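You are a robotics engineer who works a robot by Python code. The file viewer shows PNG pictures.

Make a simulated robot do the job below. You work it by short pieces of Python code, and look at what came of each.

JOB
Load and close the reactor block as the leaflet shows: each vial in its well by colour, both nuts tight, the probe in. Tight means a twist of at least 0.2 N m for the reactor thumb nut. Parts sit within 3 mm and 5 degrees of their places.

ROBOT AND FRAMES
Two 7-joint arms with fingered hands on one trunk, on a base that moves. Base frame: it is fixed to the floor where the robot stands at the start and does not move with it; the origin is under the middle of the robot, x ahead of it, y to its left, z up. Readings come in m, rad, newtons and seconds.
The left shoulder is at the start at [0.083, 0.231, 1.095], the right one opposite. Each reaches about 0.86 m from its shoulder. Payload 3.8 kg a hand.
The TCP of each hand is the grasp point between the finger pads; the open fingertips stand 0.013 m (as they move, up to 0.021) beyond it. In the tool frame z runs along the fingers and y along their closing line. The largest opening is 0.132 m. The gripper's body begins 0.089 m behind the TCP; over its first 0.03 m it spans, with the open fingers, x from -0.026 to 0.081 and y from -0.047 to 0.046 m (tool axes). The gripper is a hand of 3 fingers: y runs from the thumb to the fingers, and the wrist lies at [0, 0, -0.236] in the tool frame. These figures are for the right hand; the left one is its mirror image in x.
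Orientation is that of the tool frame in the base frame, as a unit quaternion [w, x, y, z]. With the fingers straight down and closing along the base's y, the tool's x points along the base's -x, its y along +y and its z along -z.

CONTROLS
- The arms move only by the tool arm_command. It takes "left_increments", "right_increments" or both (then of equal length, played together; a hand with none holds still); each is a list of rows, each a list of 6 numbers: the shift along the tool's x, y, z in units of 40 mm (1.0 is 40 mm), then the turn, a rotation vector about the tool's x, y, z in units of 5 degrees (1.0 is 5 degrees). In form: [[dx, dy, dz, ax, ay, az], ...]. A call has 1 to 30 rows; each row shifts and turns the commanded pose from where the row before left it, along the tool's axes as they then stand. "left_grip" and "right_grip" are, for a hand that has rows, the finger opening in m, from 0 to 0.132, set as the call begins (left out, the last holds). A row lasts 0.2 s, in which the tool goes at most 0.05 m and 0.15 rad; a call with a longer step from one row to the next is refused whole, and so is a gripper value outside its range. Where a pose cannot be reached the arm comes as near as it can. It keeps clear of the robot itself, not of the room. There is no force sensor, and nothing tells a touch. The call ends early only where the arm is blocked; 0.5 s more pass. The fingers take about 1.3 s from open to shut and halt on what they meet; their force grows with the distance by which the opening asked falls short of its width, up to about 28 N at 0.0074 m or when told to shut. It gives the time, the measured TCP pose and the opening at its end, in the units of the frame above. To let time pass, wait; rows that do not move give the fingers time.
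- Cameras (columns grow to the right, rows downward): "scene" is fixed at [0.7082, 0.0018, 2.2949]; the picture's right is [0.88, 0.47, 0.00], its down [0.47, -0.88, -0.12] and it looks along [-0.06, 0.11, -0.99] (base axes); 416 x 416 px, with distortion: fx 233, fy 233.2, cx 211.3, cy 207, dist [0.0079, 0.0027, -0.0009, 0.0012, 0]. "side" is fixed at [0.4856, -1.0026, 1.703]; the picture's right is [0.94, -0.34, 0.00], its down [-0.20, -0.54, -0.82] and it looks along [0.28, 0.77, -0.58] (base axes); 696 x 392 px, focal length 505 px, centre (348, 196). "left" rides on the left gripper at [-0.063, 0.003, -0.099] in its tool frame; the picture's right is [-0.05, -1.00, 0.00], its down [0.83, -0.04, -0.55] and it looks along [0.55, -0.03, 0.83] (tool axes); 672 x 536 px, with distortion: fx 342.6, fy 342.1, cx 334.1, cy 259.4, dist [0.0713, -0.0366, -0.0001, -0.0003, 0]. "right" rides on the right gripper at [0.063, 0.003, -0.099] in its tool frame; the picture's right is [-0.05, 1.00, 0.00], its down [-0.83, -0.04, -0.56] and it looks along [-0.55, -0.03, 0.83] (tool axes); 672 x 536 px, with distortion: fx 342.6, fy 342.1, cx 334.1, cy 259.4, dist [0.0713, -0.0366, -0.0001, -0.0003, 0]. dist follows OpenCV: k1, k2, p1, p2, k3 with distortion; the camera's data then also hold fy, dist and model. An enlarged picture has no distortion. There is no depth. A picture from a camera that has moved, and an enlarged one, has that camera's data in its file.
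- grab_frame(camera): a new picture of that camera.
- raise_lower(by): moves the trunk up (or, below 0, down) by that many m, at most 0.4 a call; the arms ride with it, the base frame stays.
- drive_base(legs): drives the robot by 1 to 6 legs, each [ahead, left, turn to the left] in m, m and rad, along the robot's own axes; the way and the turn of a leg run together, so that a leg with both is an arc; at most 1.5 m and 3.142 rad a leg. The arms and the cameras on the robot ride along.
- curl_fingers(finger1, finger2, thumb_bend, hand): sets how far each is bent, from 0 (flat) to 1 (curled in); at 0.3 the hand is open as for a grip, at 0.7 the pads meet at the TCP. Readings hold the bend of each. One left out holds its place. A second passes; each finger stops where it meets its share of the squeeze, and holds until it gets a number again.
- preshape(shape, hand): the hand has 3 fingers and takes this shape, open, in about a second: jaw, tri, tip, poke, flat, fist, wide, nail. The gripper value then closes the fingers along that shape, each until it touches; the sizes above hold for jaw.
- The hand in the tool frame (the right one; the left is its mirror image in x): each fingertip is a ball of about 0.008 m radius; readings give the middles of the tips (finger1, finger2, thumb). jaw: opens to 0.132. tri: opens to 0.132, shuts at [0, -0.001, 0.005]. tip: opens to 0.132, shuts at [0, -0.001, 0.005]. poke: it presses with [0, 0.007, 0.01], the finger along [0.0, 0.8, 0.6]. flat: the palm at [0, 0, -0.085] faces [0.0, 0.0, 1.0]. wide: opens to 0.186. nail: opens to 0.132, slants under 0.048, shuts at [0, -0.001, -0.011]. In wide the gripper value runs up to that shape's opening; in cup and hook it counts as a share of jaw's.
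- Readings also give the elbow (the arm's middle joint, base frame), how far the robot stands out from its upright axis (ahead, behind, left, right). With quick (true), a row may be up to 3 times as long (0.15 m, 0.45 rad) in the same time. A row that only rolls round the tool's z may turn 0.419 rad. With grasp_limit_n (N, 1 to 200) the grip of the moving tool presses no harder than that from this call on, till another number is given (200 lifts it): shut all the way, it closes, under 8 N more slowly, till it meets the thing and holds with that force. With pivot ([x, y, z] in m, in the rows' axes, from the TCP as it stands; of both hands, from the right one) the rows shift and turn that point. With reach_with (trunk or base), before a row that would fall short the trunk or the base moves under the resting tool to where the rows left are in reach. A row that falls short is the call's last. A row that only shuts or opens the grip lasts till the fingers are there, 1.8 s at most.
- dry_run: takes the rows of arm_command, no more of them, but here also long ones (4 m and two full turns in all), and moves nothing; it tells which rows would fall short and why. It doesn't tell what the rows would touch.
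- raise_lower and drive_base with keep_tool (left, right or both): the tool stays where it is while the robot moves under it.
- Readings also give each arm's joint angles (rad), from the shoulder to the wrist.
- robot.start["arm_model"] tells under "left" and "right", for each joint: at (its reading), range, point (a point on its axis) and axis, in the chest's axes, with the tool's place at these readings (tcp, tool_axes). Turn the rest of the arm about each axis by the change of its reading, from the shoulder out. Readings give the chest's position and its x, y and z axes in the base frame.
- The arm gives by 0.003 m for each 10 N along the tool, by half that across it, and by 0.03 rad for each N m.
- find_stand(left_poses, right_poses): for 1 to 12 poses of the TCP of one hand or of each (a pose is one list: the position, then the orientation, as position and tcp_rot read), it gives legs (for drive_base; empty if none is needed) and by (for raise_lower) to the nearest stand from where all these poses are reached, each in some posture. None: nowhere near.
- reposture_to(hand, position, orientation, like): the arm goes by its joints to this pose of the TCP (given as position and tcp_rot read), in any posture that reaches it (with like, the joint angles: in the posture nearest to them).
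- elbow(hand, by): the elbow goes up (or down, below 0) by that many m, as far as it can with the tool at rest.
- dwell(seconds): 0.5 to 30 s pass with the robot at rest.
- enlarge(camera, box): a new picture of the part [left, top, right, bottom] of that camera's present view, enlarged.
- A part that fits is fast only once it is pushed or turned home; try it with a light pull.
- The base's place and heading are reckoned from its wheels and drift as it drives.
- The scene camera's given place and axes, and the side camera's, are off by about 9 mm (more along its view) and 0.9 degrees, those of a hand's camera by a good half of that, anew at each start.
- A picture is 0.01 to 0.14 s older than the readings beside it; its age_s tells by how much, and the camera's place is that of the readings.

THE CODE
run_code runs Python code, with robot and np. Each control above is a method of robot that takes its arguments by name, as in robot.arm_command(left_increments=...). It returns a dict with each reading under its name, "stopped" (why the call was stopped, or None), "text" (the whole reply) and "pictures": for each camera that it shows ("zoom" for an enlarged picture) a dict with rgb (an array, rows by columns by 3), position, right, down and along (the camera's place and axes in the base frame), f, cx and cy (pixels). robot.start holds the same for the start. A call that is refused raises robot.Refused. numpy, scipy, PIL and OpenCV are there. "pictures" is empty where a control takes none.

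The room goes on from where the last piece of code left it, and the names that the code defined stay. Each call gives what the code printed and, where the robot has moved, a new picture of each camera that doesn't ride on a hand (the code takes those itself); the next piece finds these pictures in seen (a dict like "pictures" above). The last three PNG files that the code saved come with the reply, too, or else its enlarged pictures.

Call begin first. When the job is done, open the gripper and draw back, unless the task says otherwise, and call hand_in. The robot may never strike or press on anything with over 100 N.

Request:
begin()

```text
The code runs in /workdir/runs/start0.
t: 0.0
left_position: [0.4558, 0.2245, 1.1925]
left_tcp_rot: [0.001, 0.0, 1.0, -0.001]
left_grip_width: 0.1319
left_shape: jaw
left_bend: [0.3, 0.3, 0.3]
left_fingertips: [[-0.0123, 0.0738, 0.0049], [0.0127, 0.0744, 0.0052], [0.0004, -0.0753, 0.0035]]
left_joint angles: [2.742, 1.264, -1.548, 1.464, -0.955, 2.011, -0.684]
left_elbow: [0.272, 0.4127, 1.2861]
right_position: [0.3523, -0.1192, 1.0716]
right_tcp_rot: [0.0, 0.0, 1.0, 0.001]
right_grip_width: 0.1319
right_shape: jaw
right_bend: [0.3, 0.3, 0.3]
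right_fingertips: [[0.0114, 0.0745, 0.0052], [-0.0117, 0.0746, 0.0051], [-0.0003, -0.0748, 0.004]]
right_joint angles: [2.15, 1.077, -0.812, 2.082, 2.136, -1.955, 0.099]
right_elbow: [0.3548, -0.3908, 1.1849]
trunk travel left (down, up): [-0.375, 0.107]
robot x, y, heading: [-0.0, 0.0011, 0.002]
stands out: [0.542, 0.28, 0.482, 0.463]
chest position: [0.0419, -0.0005, 1.0739]
chest axes: [[0.8929, 0.0, -0.4503], [0.0, 1.0, 0.0], [0.4503, 0.0, 0.8929]]
at 0 s; pictures: scene, side
```

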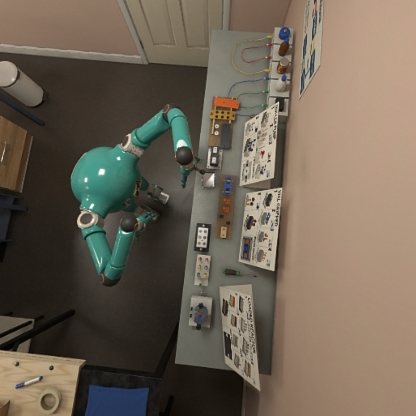

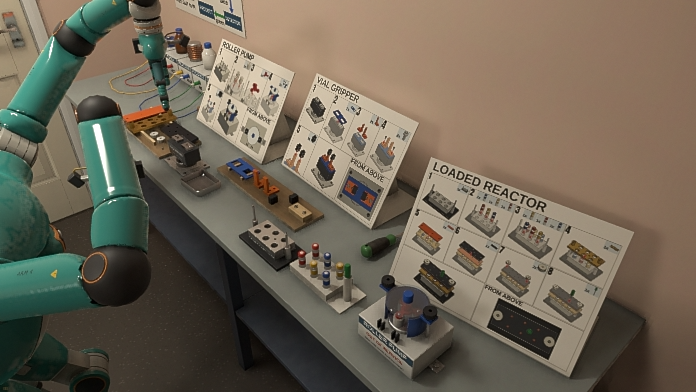

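```python
from PIL import Image
import os
print(robot.start.keys())
print(robot.start['arm_model'])
def save(p,name):
    Image.fromarray(p['rgb'] if isinstance(p,dict) else p).save(name)
r=robot.enlarge(camera='side',box=[385,150,645,385])
print(r['text']); print({k:v for k,v in r['pictures']['zoom'].items() if k!='rgb'}, r['pictures']['zoom']['rgb'].shape)
save(r['pictures']['zoom'],'a.png')
r=robot.enlarge(camera='side',box=[225,195,385,325]);save(r['pictures']['zoom'],'b.png')
r=robot.enlarge(camera='side',box=[110,90,250,210]);save(r['pictures']['zoom'],'c.png')
```

```text
dict_keys(['stopped', 'text', 't', 'left_position', 'left_tcp_rot', 'left_grip_width', 'left_shape', 'left_bend', 'left_fingertips', 'left_joint angles', 'left_elbow', 'right_position', 'right_tcp_rot', 'right_grip_width', 'right_shape', 'right_bend', 'right_fingertips', 'right_joint angles', 'right_elbow', 'trunk travel left (down, up)', 'robot x, y, heading', 'stands out', 'chest position', 'chest axes', 'pictures', 'arm_model'])
{'left': {'at': [2.74174, 1.26362, -1.54723, 1.46451, -0.95452, 2.00992, -0.68487], 'range': [[-1.15192, 2.96706], [-0.40143, 2.56563], [-2.56563, 2.56563], [0.03491, 2.51327], [-2.86234, 2.86234], [-2.00713, 2.00713], [-3.00197, 3.00197]], 'point': [[0.02, 0.1739, 0.0], [0.0279, 0.2313, 0.0374], [0.0494, 0.2922, 0.1095], [0.1084, 0.4114, 0.2942], [0.1444, 0.3656, 0.3751], [0.2092, 0.224, 0.5044], [0.234, 0.2239, 0.4553]], 'axis': [[0.0, -0.9553, -0.2955], [-0.9211, -0.1151, 0.372], [-0.2222, -0.6292, -0.7448], [0.9284, 0.0969, -0.3588], [-0.3199, 0.7, -0.6385], [0.691, 0.6334, 0.3483], [-0.4507, 0.0009, 0.8927]], 'slides': [False, False, False, False, False, False, False], 'tcp': [0.3157, 0.2238, 0.2934], 'tool_axes': [[-0.8927, -0.0011, -0.4507], [-0.0006, 1.0, -0.0013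], [0.4507, -0.0009, -0.8927]]}, 'right': {'at': [2.15094, 1.07757, -0.81105, 2.08148, 2.13681, -1.95564, 0.09879], 'range': [[-1.15192, 2.96706], [-0.40143, 2.56563], [-2.56563, 2.56563], [0.03491, 2.51327], [-2.86234, 2.86234], [-2.00713, 2.00713], [-3.00197, 3.00197]], 'point': [[0.02, -0.1739, 0.0], [0.0371, -0.2336, 0.0302], [0.0947, -0.2872, 0.0863], [0.2306, -0.3904, 0.237], [0.2229, -0.3061, 0.2897], [0.1724, -0.1195, 0.3495], [0.1972, -0.1194, 0.3004]], 'axis': [[0.0, -0.9553, 0.2955], [0.5482, -0.2472, -0.799], [0.596, -0.5548, 0.5805], [-0.8016, -0.368, 0.4713], [-0.2495, 0.9222, 0.2956], [0.8885, 0.0966, 0.4487], [0.4507, 0.0011, -0.8927]], 'slides': [False, False, False, False, False, False, False], 'tcp': [0.279, -0.1192, 0.1385], 'tool_axes': [[-0.8927, 0.002, -0.4507], [0.0013, 1.0, 0.0019], [0.4507, 0.0011, -0.8927]]}}
1.67 times; it has an f, cx and cy of its own
{'position': array([ 0.4856, -1.0026,  1.703 ]), 'right': array([ 0.9396, -0.3423,  0.    ]), 'down': array([-0.1979, -0.5432, -0.8159]), 'along': array([ 0.2793,  0.7667, -0.5781]), 'f': 842.7, 'cx': 115.5, 'cy': 76.7, 'age_s': 0.095} (392, 696, 3)
at 0 s; pictures: a.png, b.png, c.png
```

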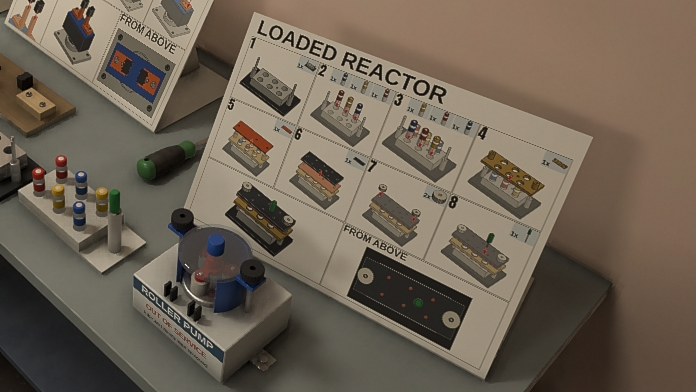

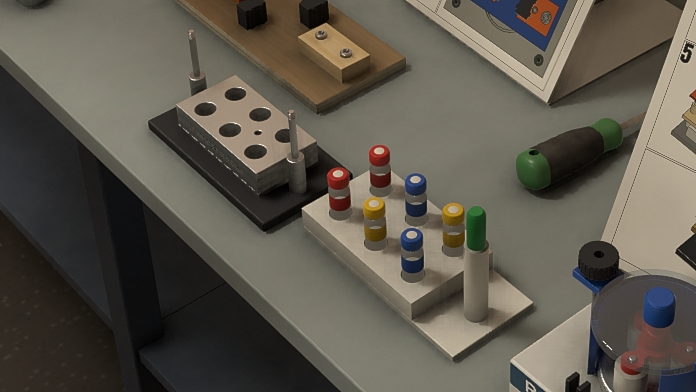

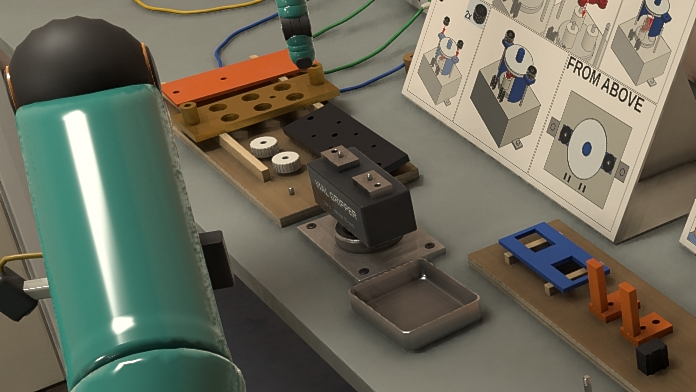

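```python
r=robot.enlarge(camera='side',box=[415,170,535,250]);save(r['pictures']['zoom'],'a.png')
r=robot.enlarge(camera='side',box=[500,195,625,280]);save(r['pictures']['zoom'],'b.png')
r=robot.enlarge(camera='side',box=[400,215,600,365]);save(r['pictures']['zoom'],'c.png')
```

```text
at 0 s; pictures: a.png, b.png, c.png
```

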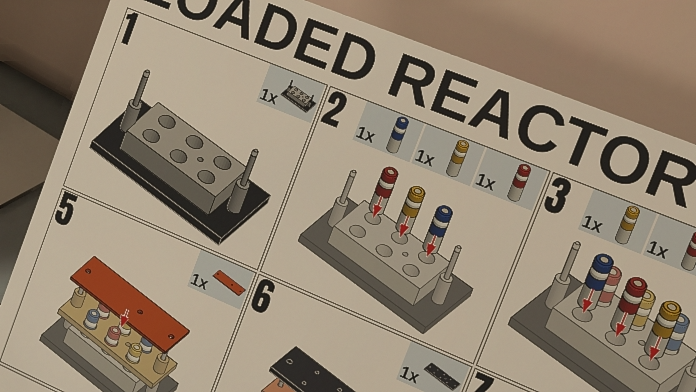

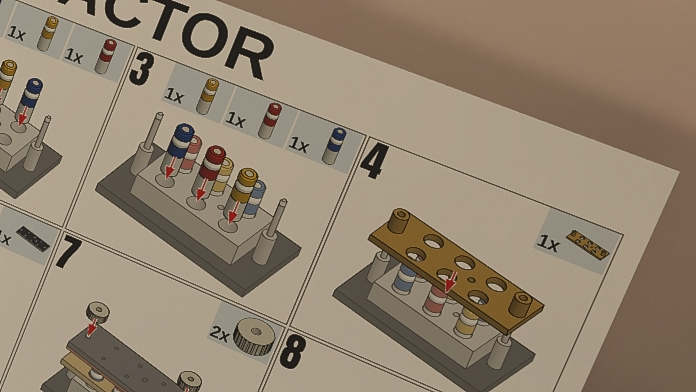

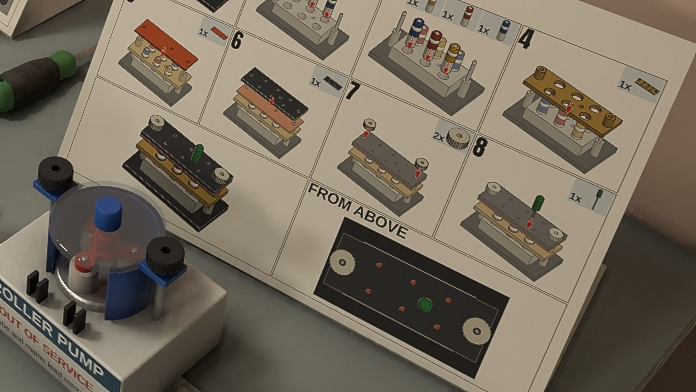

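```python
r=robot.enlarge(camera='scene',box=[175,205,265,335]);save(r['pictures']['zoom'],'a.png');print({k:v for k,v in r['pictures']['zoom'].items() if k!='rgb'})
r=robot.enlarge(camera='scene',box=[175,85,275,195]);save(r['pictures']['zoom'],'b.png');print({k:v for k,v in r['pictures']['zoom'].items() if k!='rgb'})
r=robot.grab_frame(camera='left');save(r['pictures']['left'],'c.png');print({k:v for k,v in r['pictures']['left'].items() if k!='rgb'})
```

```text
{'position': array([7.0820e-01, 1.8000e-03, 2.2949e+00]), 'right': array([0.8832, 0.4689, 0.    ]), 'down': array([ 0.4655, -0.8767, -0.1218]), 'along': array([-0.0571,  0.1075, -0.9926]), 'f': 746.7, 'cx': 180.1, 'cy': 6.4, 'age_s': 0.088}
{'position': array([7.0820e-01, 1.8000e-03, 2.2949e+00]), 'right': array([0.8832, 0.4689, 0.    ]), 'down': array([ 0.4655, -0.8767, -0.1218]), 'along': array([-0.0571,  0.1075, -0.9926]), 'f': 885.3, 'cx': 156.1, 'cy': 461.4, 'age_s': 0.088}
{'position': array([0.5184, 0.2273, 1.2931]), 'right': array([ 0.0537, -0.9986,  0.001 ]), 'down': array([-0.8313, -0.0441,  0.5541]), 'along': array([-0.5533, -0.0306, -0.8325]), 'f': 342.6, 'cx': 334.1, 'cy': 259.4, 'fy': 342.1, 'dist': array([ 0.0713, -0.0366, -0.0001, -0.0003,  0.    ]), 'model': 'radial', 'age_s': 0.029}
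at 0 s; pictures: a.png, b.png, c.png
```

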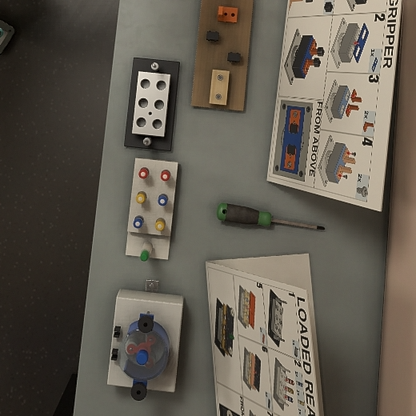

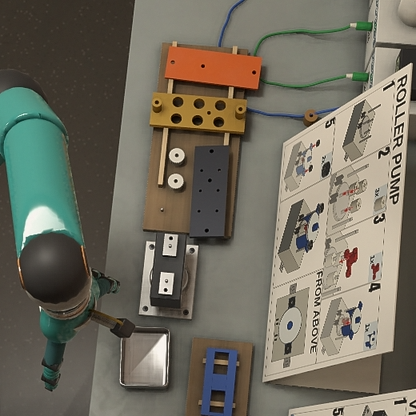

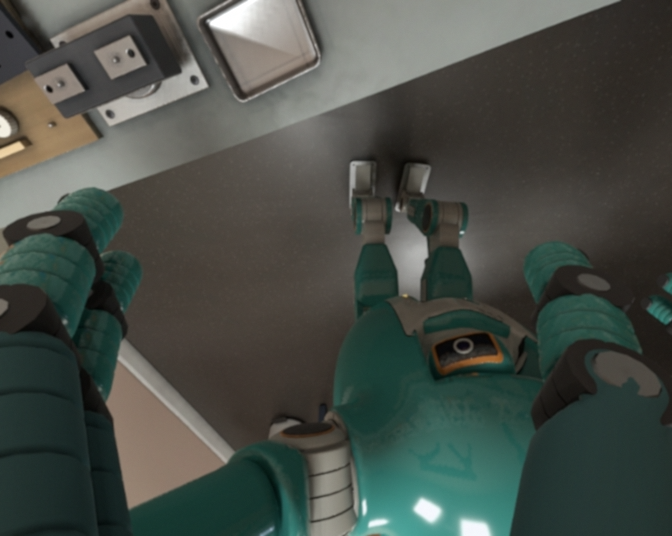

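```python
import cv2
from scipy.spatial.transform import Rotation as Rot
np.set_printoptions(precision=4,suppress=True,linewidth=150)
def camK(p):
    K=np.array([[p['f'],0,p['cx']],[0,p.get('fy',p['f']),p['cy']],[0,0,1.]])
    d=np.array(p.get('dist',np.zeros(5)),float)
    return K,d
def camR(p): return np.array([p['right'],p['down'],p['along']],float).T
def ray(p,uv):
    K,d=camK(p)
    n=cv2.undistortPointsIter(np.array([[uv]],float),K,d,None,None,(3,50,1e-10))[0,0] if hasattr(cv2,'undistortPointsIter') else cv2.undistortPoints(np.array([[uv]],float),K,d)[0,0]
    v=camR(p)@np.array([n[0],n[1],1]); return np.array(p['position'],float),v/np.linalg.norm(v)
def onz(p,uv,z):
    o,v=ray(p,uv); return o+v*(z-o[2])/v[2]
def proj(p,X):
    K,d=camK(p); X=np.atleast_2d(X)
    Xc=(X-np.array(p['position']))@camR(p)
    return cv2.projectPoints(Xc.reshape(-1,1,3),np.zeros(3),np.zeros(3),K,d)[0].reshape(-1,2).squeeze()
def tri(obs):
    A=np.zeros((3,3));b=np.zeros(3);rs=[ray(p,uv) for p,uv in obs]
    for o,v in rs:
        M=np.eye(3)-np.outer(v,v);A+=M;b+=M@o
    X=np.linalg.solve(A,b)
    return X,[float(np.linalg.norm(np.cross(X-o,v))) for o,v in rs]
sA=robot.enlarge(camera='scene',box=[175,205,265,335])['pictures']['zoom']
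sB=robot.enlarge(camera='scene',box=[175,85,275,195])['pictures']['zoom']
dA=robot.enlarge(camera='side',box=[225,195,385,325])['pictures']['zoom']
dB=robot.enlarge(camera='side',box=[110,90,250,210])['pictures']['zoom']
for n,a,b in [('red1',(143,174),(338,174)),('red2',(165,175),(379,151)),('blue',(137,222),(412,235)),('probe',(145,256),(476,210)),('well1',(145,84),(205,109)),('well6',(160,125),(285,135)),('basecorner',(124,146),(266,226)),('basecorner2',(133,57),(149,121)),('rackcorner',(126,258),(453,357)),('post1',(155,65),(191,31)),('post2',(147,142),(292,112))]:
    print(n,*tri([(sA,a),(dA,b)]))
for n,a,b in [('nut1',(177,156),(263,143)),('nut2',(176,181),(285,158)),('boardcorner',(143,230),(281,221)),('pin',(162,210),(291,189))]:
    print(n,*tri([(sB,a),(dB,b)]))
```

```text
red1 [ 0.6988 -0.1466  0.9231] [0.014385925524893338, 0.014385925524893546]
red2 [ 0.7357 -0.1297  0.9215] [0.01342813369591322, 0.013428133695913185]
blue [ 0.7309 -0.2261  0.9204] [0.012895357201800803, 0.012895357201800897]
probe [ 0.7684 -0.2618  0.9648] [0.013526637223596311, 0.013526637223596514]
well1 [ 0.6236 -0.0037  0.8978] [0.014915998958431063, 0.014915998958430989]
well6 [ 0.6813 -0.0563  0.8955] [0.01763559439384071, 0.017635594393840555]
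basecorner [ 0.643  -0.1246  0.8668] [0.014152547778886276, 0.014152547778886065]
basecorner2 [0.5787 0.0301 0.8708] [0.013959703596656516, 0.013959703596656619]
rackcorner [ 0.7407 -0.3007  0.8656] [0.01738350099614165, 0.017383500996141624]
post1 [0.6258 0.035  0.9511] [0.015217449638741318, 0.015217449638741555]
post2 [ 0.6785 -0.0917  0.9474] [0.014390909877331748, 0.014390909877331883]
nut1 [0.4033 0.6244 0.8942] [0.014573196733750439, 0.01457319673375055]
nut2 [0.4223 0.5852 0.8936] [0.01435563225774121, 0.014355632257741193]
boardcorner [0.4099 0.4909 0.8755] [0.014607321870507943, 0.014607321870507976]
pin [0.4237 0.5328 0.8858] [0.01453617469766566, 0.014536174697665587]
at 0 s; pictures: 012_zoom.png, 013_zoom.png, 014_zoom.png
```

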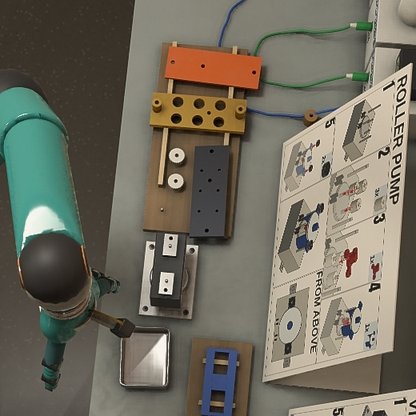

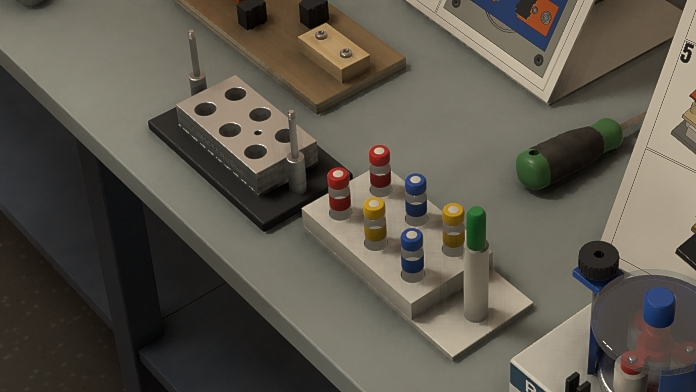

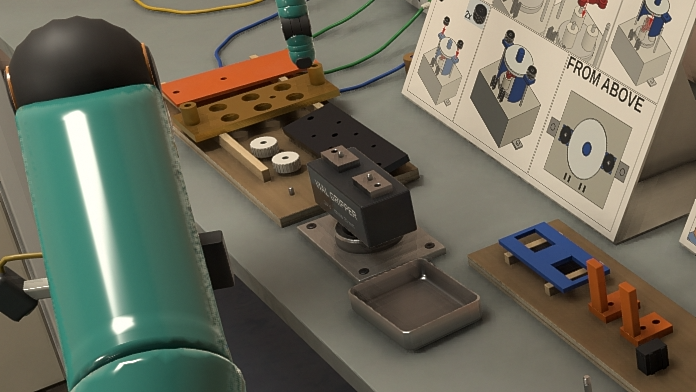

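```python
S=robot.start['pictures']['scene']; D=robot.start['pictures']['side']
e1=onz(S,(213,30),0.86); e2=onz(S,(175,362),0.86); print(e1,e2,np.degrees(np.arctan2(*(e1-e2)[[0,1]])))
e1=onz(D,(205,225),0.86); e2=onz(D,(395,390),0.86); print(e1,e2,np.degrees(np.arctan2(*(e1-e2)[[0,1]])))
z=robot.enlarge(camera='scene',box=[60,100,230,290])['pictures']['zoom'];save(z,'a.png'); zz=z
z=robot.enlarge(camera='side',box=[0,150,400,392])['pictures']['zoom'];save(z,'b.png')
r=robot.grab_frame(camera='right');save(r['pictures']['right'],'c.png')
L=robot.grab_frame(camera='left')['pictures']['left']
print(onz(L,(362,160),0.02),onz(L,(417,163),0.02))
```

```text
[0.0678 1.2301 0.86  ] [ 0.8605 -0.7296  0.86  ] -22.023129812886584
[0.4883 0.1203 0.86  ] [ 0.7605 -0.5049  0.86  ] -23.532336355791927
[0.1222 0.1007 0.02  ] [ 0.1208 -0.1053  0.02  ]
at 0 s; pictures: a.png, b.png, c.png
```

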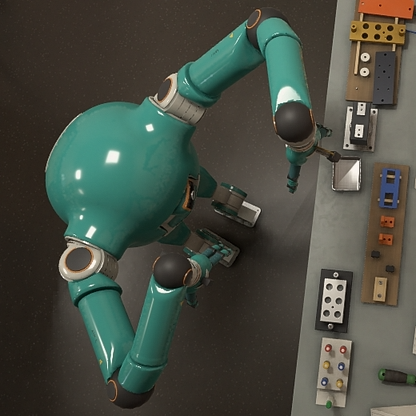

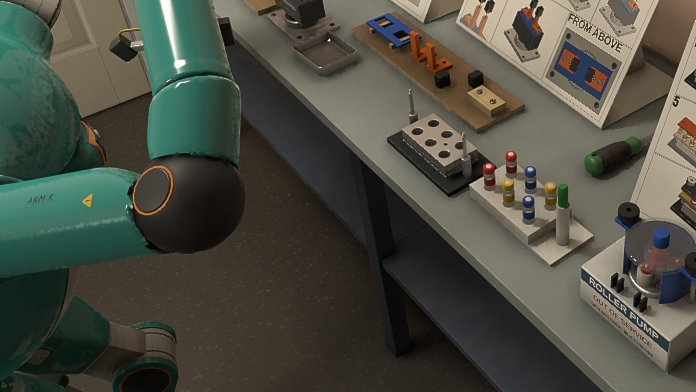

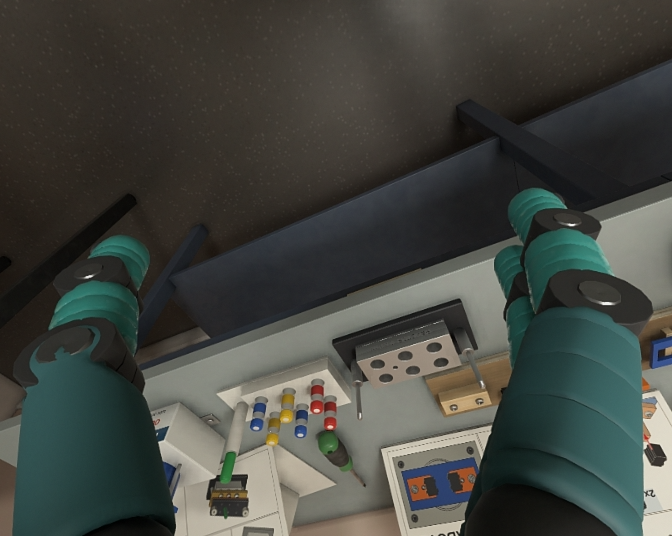

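```python
r=robot.drive_base(legs=[[0,0,0.39],[0.19,-0.10,0]])
print(r['text'])
last=r
r=robot.grab_frame(camera='right');save(r['pictures']['right'],'a.png')
print(r.keys())
r=robot.grab_frame(camera='left');save(r['pictures']['left'],'b.png')
```

```text
t: 3.2
left_position: [0.55, 0.3578, 1.1946]
left_tcp_rot: [0.0, -0.193, 0.981, 0.0]
left_grip_width: 0.1319
left_shape: jaw
left_bend: [0.3, 0.3, 0.3]
left_fingertips: [[-0.0123, 0.0738, 0.0049], [0.0127, 0.0744, 0.0052], [0.0004, -0.0753, 0.0035]]
left_joint angles: [2.742, 1.264, -1.548, 1.464, -0.955, 2.011, -0.684]
left_elbow: [0.3064, 0.4623, 1.2883]
right_position: [0.5855, 0.0017, 1.0725]
right_tcp_rot: [0.0, -0.191, 0.982, 0.001]
right_grip_width: 0.1319
right_shape: jaw
right_bend: [0.3, 0.3, 0.3]
right_fingertips: [[0.0114, 0.0745, 0.0052], [-0.0117, 0.0746, 0.0051], [-0.0003, -0.0748, 0.004]]
right_joint angles: [2.15, 1.079, -0.812, 2.082, 2.136, -1.955, 0.099]
right_elbow: [0.6871, -0.2448, 1.1834]
trunk travel left (down, up): [-0.375, 0.107]
robot x, y, heading: [0.2122, -0.0202, 0.393]
stands out: [0.543, 0.28, 0.482, 0.463]
chest position: [0.2523, -0.0055, 1.074]
chest axes: [[0.8259, 0.3384, -0.4509], [-0.379, 0.9254, 0.0003], [0.4174, 0.1706, 0.8926]]
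dict_keys(['stopped', 'text', 'taken', 'pictures'])
at 3 s; pictures: scene, side, a.png, b.png
```

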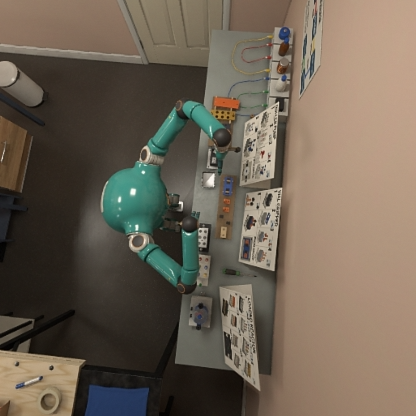

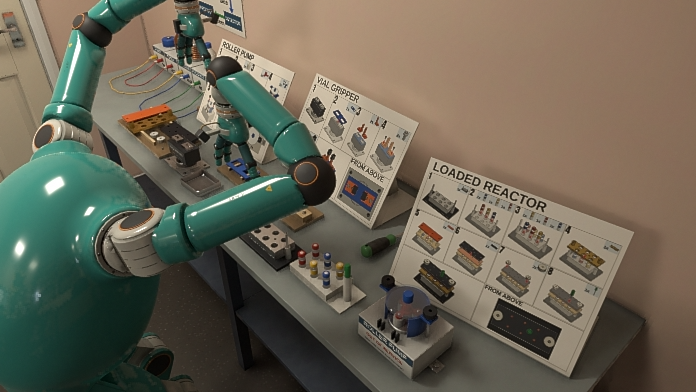

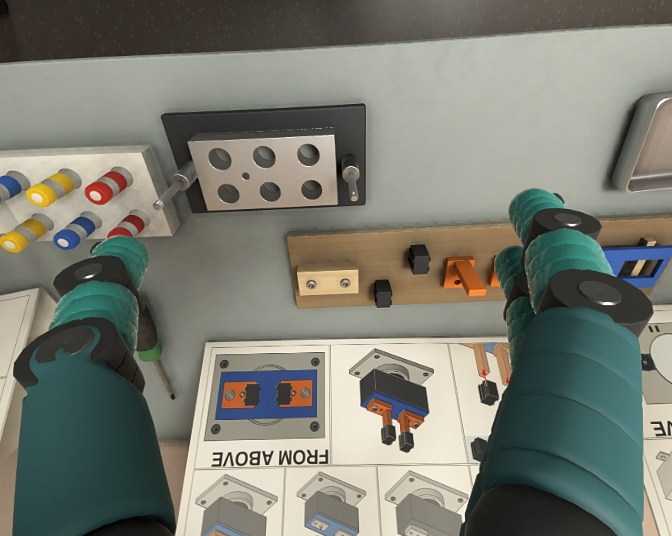

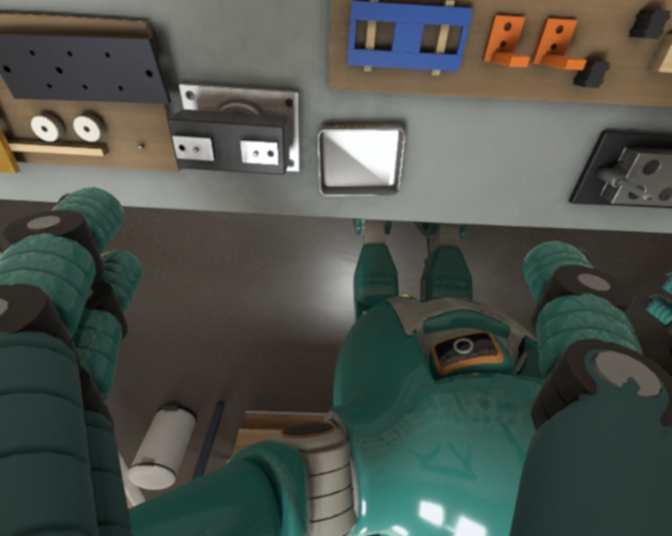

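```python
print({k:v for k,v in last.items() if k not in('text','pictures')})
YAW=0.39
RW=Rot.from_euler('z',YAW).as_matrix()   # W -> base
R0=np.diag([-1.,1,-1])
def Rz(d): return Rot.from_euler('z',d,degrees=True).as_matrix()
def Ry(d): return Rot.from_euler('y',d,degrees=True).as_matrix()
def Rx(d): return Rot.from_euler('x',d,degrees=True).as_matrix()
def q2R(q): return Rot.from_quat([q[1],q[2],q[3],q[0]]).as_matrix()
def R2q(R):
    q=Rot.from_matrix(R).as_quat(); return [q[3],q[0],q[1],q[2]]
def pose(h,r=None):
    r=r or last
    return RW.T@np.array(r[h+'_position']), RW.T@q2R(r[h+'_tcp_rot'])
def upd(r):
    global last
    if 'right_position' in r: last=r
    if r.get('stopped'): print('STOPPED:',r['stopped'])
    return r
def mkrows(p0,Ra,p1,Rb,step=0.03,astep=7.5,n=None):
    dR=Rot.from_matrix(Ra.T@Rb).as_rotvec()
    if n is None: n=int(max(1,np.ceil(np.linalg.norm(p1-p0)/step),np.ceil(np.degrees(np.linalg.norm(dR))/astep)))
    rows=[];R=Ra.copy()
    for i in range(n):
        d=R.T@((p1-p0)/n)
        rows.append([float(x) for x in np.r_[d/0.04,np.degrees(dR/n)/5]])
        R=R@Rot.from_rotvec(dR/n).as_matrix()
    return rows
def st(h):
    p,R=pose(h); e=Rot.from_matrix(R@R0.T).as_euler('zyx',degrees=True)
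    print(h,'p',p,'yaw,pitch,roll',e.round(2),'w',last[h+'_grip_width'],'q',last[h+'_joint angles'],'t',last['t'])
def send(h,rows,grip=None,**kw):
    for i in range(0,len(rows),30):
        a={h+'_increments':rows[i:i+30]}
        if grip is not None and i==0: a[h+'_grip']=grip
        r=upd(robot.arm_command(**a,**kw))
        if r.get('stopped'): break
    return r
def go(h,p,R=None,grip=None,step=0.03,astep=7.5,show=True,**kw):
    p0,Ra=pose(h)
    if R is None: R=Ra
    r=send(h,mkrows(p0,Ra,np.array(p,float),R,step,astep),grip,**kw)
    if show: st(h)
    return r
def dry(h,p,R):
    p0,Ra=pose(h)
    return robot.dry_run(**{h+'_increments':mkrows(p0,Ra,np.array(p,float),R,0.05,8.5)[:30]})['text']
def toW(p):
    q=dict(p)
    for k in ('position','right','down','along'): q[k]=RW.T@np.array(p[k],float)
    return q
st('right');st('left')
r=go('right',[0.58,-0.28,1.07],R0); print(r['text']); print(r['pictures'].keys())
r=robot.grab_frame(camera='right');print(r['text'],r['taken']);p=r['pictures']['right'];save(p,'a.png');print({k:v for k,v in p.items() if k!='rgb'})
```

```text
{'stopped': None, 't': 3.2, 'left_position': [0.55, 0.3578, 1.1946], 'left_tcp_rot': [0.0, -0.193, 0.981, 0.0], 'left_grip_width': 0.1319, 'left_shape': 'jaw', 'left_bend': [0.3, 0.3, 0.3], 'left_fingertips': [[-0.0123, 0.0738, 0.0049], [0.0127, 0.0744, 0.0052], [0.0004, -0.0753, 0.0035]], 'left_joint angles': [2.742, 1.264, -1.548, 1.464, -0.955, 2.011, -0.684], 'left_elbow': [0.3064, 0.4623, 1.2883], 'right_position': [0.5855, 0.0017, 1.0725], 'right_tcp_rot': [0.0, -0.191, 0.982, 0.001], 'right_grip_width': 0.1319, 'right_shape': 'jaw', 'right_bend': [0.3, 0.3, 0.3], 'right_fingertips': [[0.0114, 0.0745, 0.0052], [-0.0117, 0.0746, 0.0051], [-0.0003, -0.0748, 0.004]], 'right_joint angles':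 [2.15, 1.079, -0.812, 2.082, 2.136, -1.955, 0.099], 'right_elbow': [0.6871, -0.2448, 1.1834], 'trunk travel left (down, up)': [-0.375, 0.107], 'robot x, y, heading': [0.2122, -0.0202, 0.393], 'stands out': [0.543, 0.28, 0.482, 0.463], 'chest position': [0.2523, -0.0055, 1.074], 'chest axes': [[0.8259, 0.3384, -0.4509], [-0.379, 0.9254, 0.0003], [0.4174, 0.1706, 0.8926]]}
right p [ 0.5422 -0.221   1.0725] yaw,pitch,roll [-0.33 -0.02  0.11] w 0.1319 q [2.15, 1.079, -0.812, 2.082, 2.136, -1.955, 0.099] t 3.2
left p [0.6447 0.1218 1.1946] yaw,pitch,roll [-0.09  0.   -0.  ] w 0.1319 q [2.742, 1.264, -1.548, 1.464, -0.955, 2.011, -0.684] t 3.2
right p [ 0.5793 -0.2802  1.0709] yaw,pitch,roll [-0.2  -0.02  0.11] w 0.1319 q [2.176, 1.304, -0.969, 2.032, 2.107, -1.902, -0.204] t 4.3
t: 4.3
left_position: [0.5496, 0.3581, 1.1945]
left_tcp_rot: [0.0, -0.193, 0.981, 0.0]
left_grip_width: 0.1319
left_shape: jaw
left_bend: [0.3, 0.3, 0.3]
left_fingertips: [[-0.0123, 0.0738, 0.0049], [0.0127, 0.0744, 0.0052], [0.0004, -0.0753, 0.0035]]
left_joint angles: [2.735, 1.265, -1.55, 1.47, -0.955, 2.004, -0.684]
left_elbow: [0.3064, 0.4624, 1.2913]
right_position: [0.6423, -0.0389, 1.0709]
right_tcp_rot: [0.0, -0.192, 0.981, 0.001]
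right_grip_width: 0.1319
right_shape: jaw
right_bend: [0.3, 0.3, 0.3]
right_fingertips: [[0.0114, 0.0745, 0.0052], [-0.0117, 0.0746, 0.0051], [-0.0003, -0.0748, 0.004]]
right_joint angles: [2.176, 1.304, -0.969, 2.032, 2.107, -1.902, -0.204]
right_elbow: [0.6675, -0.3115, 1.1942]
right joints allow a turn about the tool's z of: [3.316, -2.793]
trunk travel left (down, up): [-0.375, 0.107]
robot x, y, heading: [0.2126, -0.0202, 0.393]
stands out: [0.543, 0.28, 0.483, 0.513]
chest position: [0.2513, -0.0057, 1.077]
chest axes: [[0.8276, 0.3389, -0.4474], [-0.379, 0.9254, -0.0002], [0.414, 0.1697, 0.8943]]
dict_keys([])
taken 
{'position': array([ 0.5824, -0.0593,  1.1691]), 'right': array([-0.3282,  0.9446,  0.0001]), 'down': array([0.7854, 0.2728, 0.5557]), 'along': array([ 0.5249,  0.1824, -0.8314]), 'f': 342.6, 'cx': 334.1, 'cy': 259.4, 'fy': 342.1, 'dist': array([ 0.0713, -0.0366, -0.0001, -0.0003,  0.    ]), 'model': 'radial', 'age_s': 0.025}
at 4 s; pictures: scene, side, a.png
```

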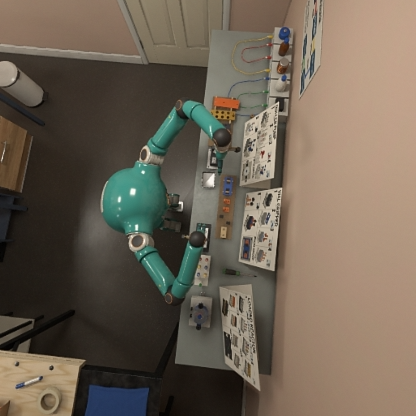

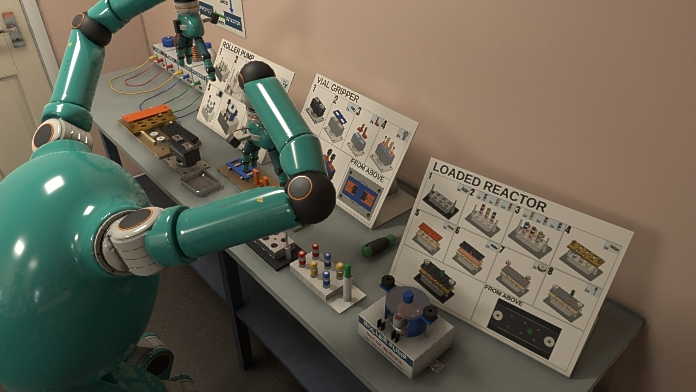

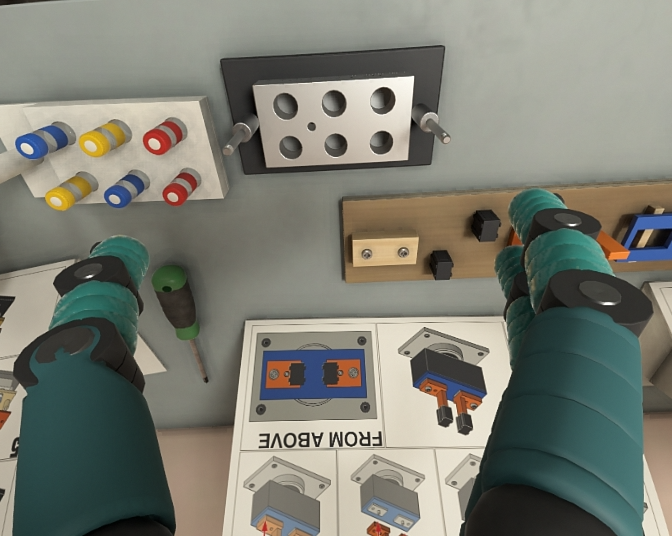

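```python
views={'right':[],'left':[]}
def snap(h,name=None,keep=True):
    p=toW(robot.grab_frame(camera=h)['pictures'][h])
    p['tcp']=pose(h); p['tips']=np.array(last[h+'_fingertips']); p['hand']=h
    if keep: views[h].append(p)
    if name: save(p,name)
    return p
snap('right')
P=[([0.62,-0.28,1.03],0,0,0),([0.62,-0.27,1.04],35,0,0),([0.61,-0.25,1.04],70,0,0),([0.62,-0.31,1.04],-35,0,0),([0.60,-0.33,1.05],-60,0,0),
   ([0.58,-0.28,1.03],0,-20,0),([0.63,-0.28,1.04],0,12,0),([0.62,-0.33,1.04],0,0,20),([0.62,-0.23,1.04],0,0,-20),([0.62,-0.38,1.06],0,0,0),([0.63,-0.45,1.05],0,0,0)]
for p,y,pi,ro in P:
    R=Rz(y)@Ry(pi)@Rx(ro)@R0
    print(p,y,pi,ro,dry('right',p,R)[:300])
```

```text
[0.62, -0.28, 1.03] 0 0 0 every row is in reach
right fingertips at the last pose, as now bent (base frame): [[0.64, 0.042, 1.024], [0.662, 0.051, 1.024], [0.708, -0.091, 1.025]]
[0.62, -0.27, 1.04] 35 0 0 every row is in reach
right fingertips at the last pose, as now bent (base frame): [[0.607, 0.017, 1.034], [0.619, 0.037, 1.034], [0.739, -0.053, 1.035]]
[0.61, -0.25, 1.04] 70 0 0 every row is in reach
right fingertips at the last pose, as now bent (base frame): [[0.585, -0.013, 1.034], [0.584, 0.011, 1.034], [0.734, 0.006, 1.035]]
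[0.62, -0.31, 1.04] -35 0 0 every row is in reach
right fingertips at the last pose, as now bent (base frame): [[0.695, 0.025, 1.034], [0.719, 0.02, 1.034], [0.675, -0.123, 1.035]]
[0.6, -0.33, 1.05] -60 0 0 every row is in reach
right fingertips at the last pose, as now bent (base frame): [[0.716, -0.01, 1.044], [0.735, -0.024, 1.044], [0.635, -0.135, 1.045]]
[0.58, -0.28, 1.03] 0 -20 0 every row is in reach
right fingertips at the last pose, as now bent (base frame): [[0.605, 0.027, 1.02], [0.626, 0.036, 1.028], [0.673, -0.106, 1.026]]
[0.63, -0.28, 1.04] 0 12 0 every row is in reach
right fingertips at the last pose, as now bent (base frame): [[0.648, 0.045, 1.036], [0.67, 0.054, 1.031], [0.717, -0.088, 1.035]]
[0.62, -0.33, 1.04] 0 0 20 every row is in reach
right fingertips at the last pose, as now bent (base frame): [[0.66, -0.007, 1.059], [0.682, 0.002, 1.059], [0.725, -0.132, 1.01]]
[0.62, -0.23, 1.04] 0 0 -20 every row is in reach
right fingertips at the last pose, as now bent (base frame): [[0.623, 0.082, 1.009], [0.645, 0.091, 1.009], [0.688, -0.042, 1.061]]
[0.62, -0.38, 1.06] 0 0 0 every row is in reach
right fingertips at the last pose, as now bent (base frame): [[0.678, -0.05, 1.054], [0.7, -0.041, 1.054], [0.747, -0.183, 1.056]]
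[0.63, -0.45, 1.05] 0 0 0 every row is in reach
right fingertips at the last pose, as now bent (base frame): [[0.715, -0.111, 1.044], [0.737, -0.102, 1.044], [0.783, -0.244, 1.046]]
at 4 s; pictures: scene, side
```

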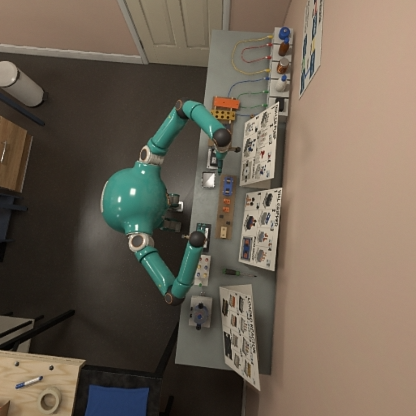

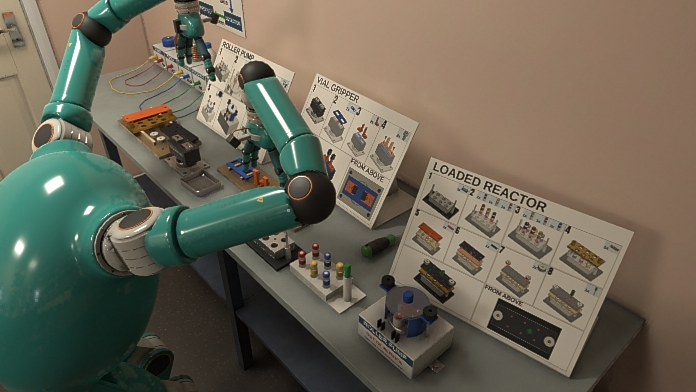

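```python
for p,y,pi,ro in P:
    R=Rz(y)@Ry(pi)@Rx(ro)@R0
    r=go('right',p,R)
    if r['stopped']: break
    snap('right')
def sheet(ims,name,cols=3,scale=1.0):
    ims=[(i['rgb'] if isinstance(i,dict) else i) for i in ims]
    ims=[cv2.resize(i,None,fx=scale,fy=scale,interpolation=cv2.INTER_AREA if scale<1 else cv2.INTER_CUBIC) for i in ims]
    H=max(i.shape[0] for i in ims);W=max(i.shape[1] for i in ims)
    rows=(len(ims)+cols-1)//cols
    o=np.zeros((H*rows,W*cols,3),np.uint8)
    for k,i in enumerate(ims): o[(k//cols)*H:(k//cols)*H+i.shape[0],(k%cols)*W:(k%cols)*W+i.shape[1]]=i
    save(o,name)
sheet(views['right'][:6],'a.png',3,0.7);sheet(views['right'][6:],'b.png',3,0.7)
```

```text
right p [ 0.6211 -0.278   1.0283] yaw,pitch,roll [ 0.39  0.   -0.  ] w 0.1319 q [2.15, 1.288, -1.11, 1.972, 1.986, -1.803, -0.328] t 5.3
right p [ 0.6198 -0.27    1.0408] yaw,pitch,roll [34.88 -0.15 -0.33] w 0.1319 q [2.152, 1.253, -1.082, 1.955, 1.993, -1.834, -0.906] t 6.7
right p [ 0.6098 -0.2509  1.0395] yaw,pitch,roll [70.09  0.15  0.06] w 0.1319 q [2.171, 1.206, -1.07, 1.969, 2.012, -1.831, -1.447] t 8.2
right p [ 0.6183 -0.3095  1.0399] yaw,pitch,roll [-35.09   0.    -0.  ] w 0.1319 q [2.285, 1.401, -1.279, 1.974, 2.039, -1.758, 0.178] t 11.5
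right p [ 0.6009 -0.3312  1.05  ] yaw,pitch,roll [-59.9   -0.16   0.01] w 0.1319 q [2.337, 1.491, -1.312, 2.026, 2.079, -1.763, 0.585] t 12.6
right p [ 0.5794 -0.2802  1.0301] yaw,pitch,roll [ -0.13 -20.04  -0.23] w 0.1319 q [2.316, 1.457, -1.171, 2.398, 1.843, -1.618, -0.084] t 14.7
right p [ 0.6306 -0.28    1.0391] yaw,pitch,roll [ 0.01 12.57  0.38] w 0.1319 q [2.22, 1.211, -1.265, 1.73, 2.138, -1.873, -0.456] t 16.2
right p [ 0.6217 -0.3287  1.041 ] yaw,pitch,roll [ 0.24 -0.57 19.73] w 0.1319 q [2.046, 1.637, -1.115, 1.97, 2.183, -1.538, -0.675] t 17.4
right p [ 0.6183 -0.2309  1.0405] yaw,pitch,roll [  0.18   0.26 -19.9 ] w 0.1319 q [2.473, 0.963, -1.485, 1.833, 2.016, -1.899, -0.206] t 19.1
right p [ 0.6201 -0.3804  1.0584] yaw,pitch,roll [-0.09  0.18  0.27] w 0.1319 q [2.419, 1.574, -1.466, 1.927, 2.058, -1.775, -0.66] t 20.7
right p [ 0.6301 -0.4487  1.0501] yaw,pitch,roll [-0.2   0.22  0.04] w 0.1319 q [2.347, 1.695, -1.459, 1.85, 1.988, -1.812, -0.867] t 21.7
at 22 s; pictures: scene, side, a.png, b.png
```

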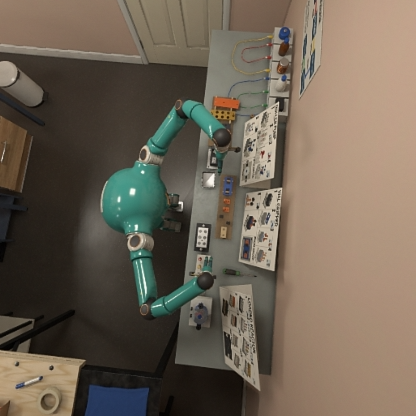

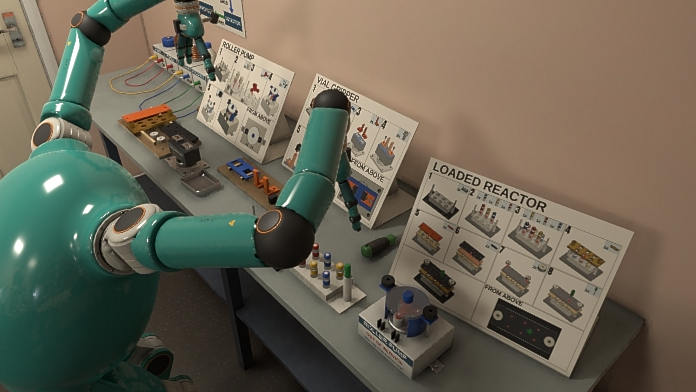

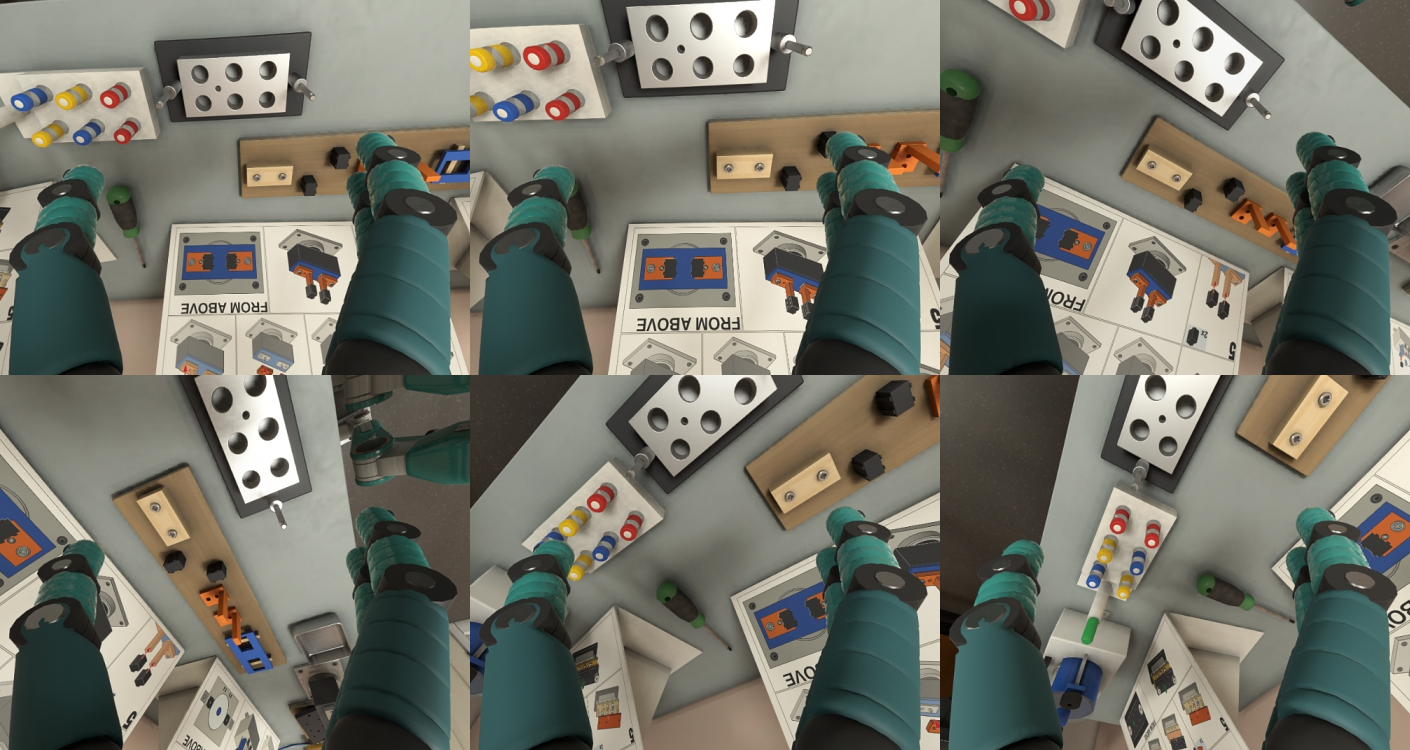

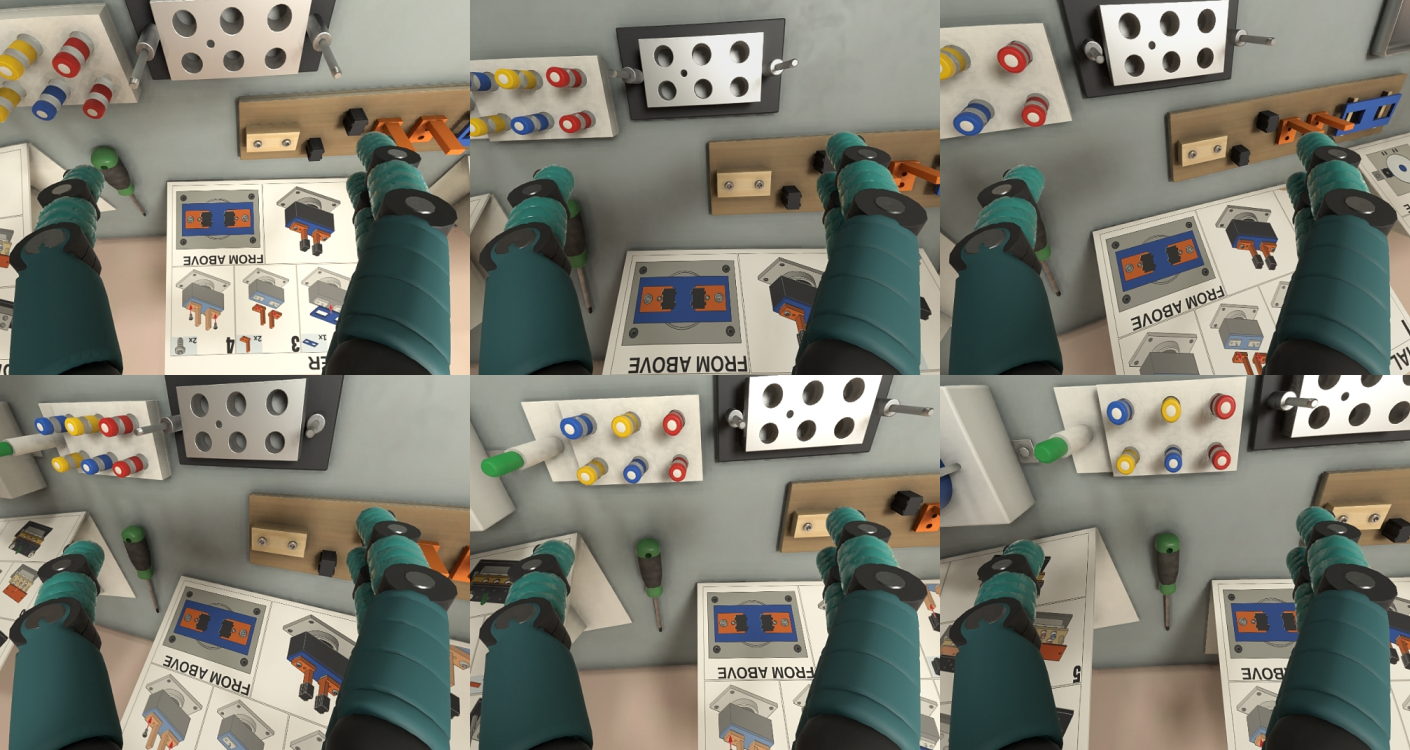

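```python
from scipy.optimize import least_squares
from scipy.sparse import lil_matrix
def handmask(vs):
    A=np.stack([v['rgb'].astype(float) for v in vs])
    m=np.ones(A.shape[1:3],np.uint8)*255
    cv2.fillPoly(m,[np.array([(0,536),(0,330),(60,250),(100,225),(160,230),(160,380),(190,536)]),np.array([(450,536),(485,330),(485,240),(500,180),(580,180),(672,290),(672,536)])],0)
    return m
def tracks(vs,tol=14):
    sift=cv2.SIFT_create(contrastThreshold=0.02); m=handmask(vs)
    F=[]
    for v in vs:
        g=cv2.cvtColor(v['rgb'],cv2.COLOR_RGB2GRAY)
        k,d=sift.detectAndCompute(g,m)
        F.append((np.array([x.pt for x in k])-0.25,d))
    par={}
    def find(a):
        while par.setdefault(a,a)!=a: a=par[a]
        return a
    bf=cv2.BFMatcher()
    for i in range(len(vs)):
        for j in range(i+1,len(vs)):
            for a,b in bf.knnMatch(F[i][1],F[j][1],k=2):
                if a.distance<0.7*b.distance:
                    try: X,e=tri([(vs[i],F[i][0][a.queryIdx]),(vs[j],F[j][0][a.trainIdx])])
                    except: continue
                    if e[0]<0.006 and 0.8<X[2]<1.15:
                        par[find((i,a.queryIdx))]=find((j,a.trainIdx))
    G={}
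    for a in list(par): G.setdefault(find(a),[]).append(a)
    T=[]
    for g in G.values():
        if len(g)>=3 and len(set(i for i,_ in g))==len(g): T.append([(i,F[i][0][k]) for i,k in g])
    return T
def corr(p,d):
    q=dict(p);R=camR(p)
    q['position']=np.array(p['position'])+R@d[:3]
    R2=R@Rot.from_rotvec(d[3:6]).as_matrix()
    q['right'],q['down'],q['along']=R2.T
    return q
def normpt(p,uv):
    o,v=ray(p,uv); c=camR(p).T@v; return c[:2]/c[2]
def BA(vs,T,d0=None,sp=0.0003,sr=0.001):
    d0=np.zeros(6) if d0 is None else d0
    X0=np.array([tri([(corr(vs[i],d0),uv) for i,uv in t])[0] for t in T])
    vi=np.array([i for t in T for i,_ in t]);ti=np.array([k for k,t in enumerate(T) for _ in t])
    nn=np.array([normpt(vs[i],uv) for t in T for i,uv in t])
    Rs=np.array([camR(v) for v in vs]);Ps=np.array([v['position'] for v in vs]);n=len(vs)
    def f(x):
        d=x[:6];e=x[6:6+6*n].reshape(n,6);X=x[6+6*n:].reshape(-1,3)
        R=Rs@Rot.from_rotvec(d[3:]+e[:,3:]).as_matrix();P=Ps+Rs@d[:3]+e[:,:3]
        c=np.einsum('nji,nj->ni',R[vi],X[ti]-P[vi])
        return np.r_[((c[:,:2]/c[:,2:]-nn)*342/0.4).ravel(),(e/np.array([sp]*3+[sr]*3)).ravel()]
    N=len(vi);J=lil_matrix((2*N+6*n,6+6*n+3*len(T)),dtype=int)
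    for k in range(N):
        J[2*k:2*k+2,:6]=1;J[2*k:2*k+2,6+6*vi[k]:12+6*vi[k]]=1;J[2*k:2*k+2,6+6*n+3*ti[k]:9+6*n+3*ti[k]]=1
    for k in range(6*n): J[2*N+k,6+k]=1
    s=least_squares(f,np.r_[d0,np.zeros(6*n),X0.ravel()],jac_sparsity=J,loss='soft_l1',x_scale='jac',max_nfev=200,tr_options=dict(atol=1e-10,btol=1e-10))
    res=np.linalg.norm(s.fun[:2*N].reshape(-1,2),axis=1)*0.4
    return s.x[:6],s.x[6:6+6*n].reshape(n,6),s.x[6+6*n:].reshape(-1,3),res,ti
import time;t0=time.time()
vs=views['right'];T=tracks(vs);print(len(T),time.time()-t0)
d,e,X,res,ti=BA(vs,T);print(d,np.median(res),np.percentile(res,90),time.time()-t0)
good=[k for k in range(len(T)) if res[ti==k].max()<1.2];T2=[T[k] for k in good];print(len(T2))
d,e,X,res,ti=BA(vs,T2,d);print(d,np.median(res),np.percentile(res,90));print(e*1000)
print(np.bincount([i for t in T2 for i,_ in t]))
DC={'right':d}
for v in vs[:4]:
    p,R=v['tcp'];print(R.T@(v['position']-p),(R.T@camR(v)).T.ravel())
```

```text
361 20.429659605026245
[-0.0003 -0.0002 -0.0022 -0.0073  0.0048  0.004 ] 0.576933091551669 10.215343942387948 25.70451307296753
148
[-0.0005 -0.0015 -0.0083 -0.0109  0.0205  0.0072] 0.1526158020412557 0.44128203295213747
[[ 0.1863  0.0974  0.0718 -0.4953  0.8303  0.1925]
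 [ 0.3424 -0.0162 -0.2905  0.4508 -0.1512 -0.222 ]
 [-0.2469 -0.4427  3.0958  0.4484  0.4552  0.298 ]
 [ 0.      0.      0.      0.      0.      0.    ]
 [ 0.1064  0.1177  1.4248  7.8209 -0.8133 -2.28  ]
 [-0.8583 -0.066  -8.6328 -1.6013  9.4406  3.867 ]
 [ 0.1782  0.0189 -0.1219  0.3081 -0.1628  2.8324]
 [-0.0298  0.6008 -0.2237 -0.1269  1.134  -2.1558]
 [-0.2196 -0.2397  1.0419 -0.9411 -0.3269 -0.2118]
 [-0.0134  0.0478  0.3666 -2.6114 -0.8988 -0.4992]
 [ 0.2633 -0.1177 -0.0988 -0.0407 -2.1823  1.0252]
 [-0.1601  0.0933 -1.0225  4.0797  0.032  -0.447 ]]
[ 89  82  52   0   9   7  74  67 102  79  55  13]
[ 0.0631  0.0039 -0.0982] [-0.0521  0.9986  0.0019 -0.8305 -0.0423 -0.5555 -0.5546 -0.0306  0.8316]
[ 0.0634  0.0034 -0.099 ] [-0.0539  0.9985 -0.0008 -0.8299 -0.0452 -0.556  -0.5552 -0.0293  0.8312]
[ 0.0634  0.0023 -0.0984] [-0.0504  0.9987 -0.0009 -0.8309 -0.0425 -0.5548 -0.5541 -0.0273  0.8321]
[ 0.0624  0.0046 -0.099 ] [-0.0521  0.9986 -0.0008 -0.8317 -0.0437 -0.5536 -0.553  -0.0282  0.8329]
at 22 s; pictures: none, as the robot has not moved
```

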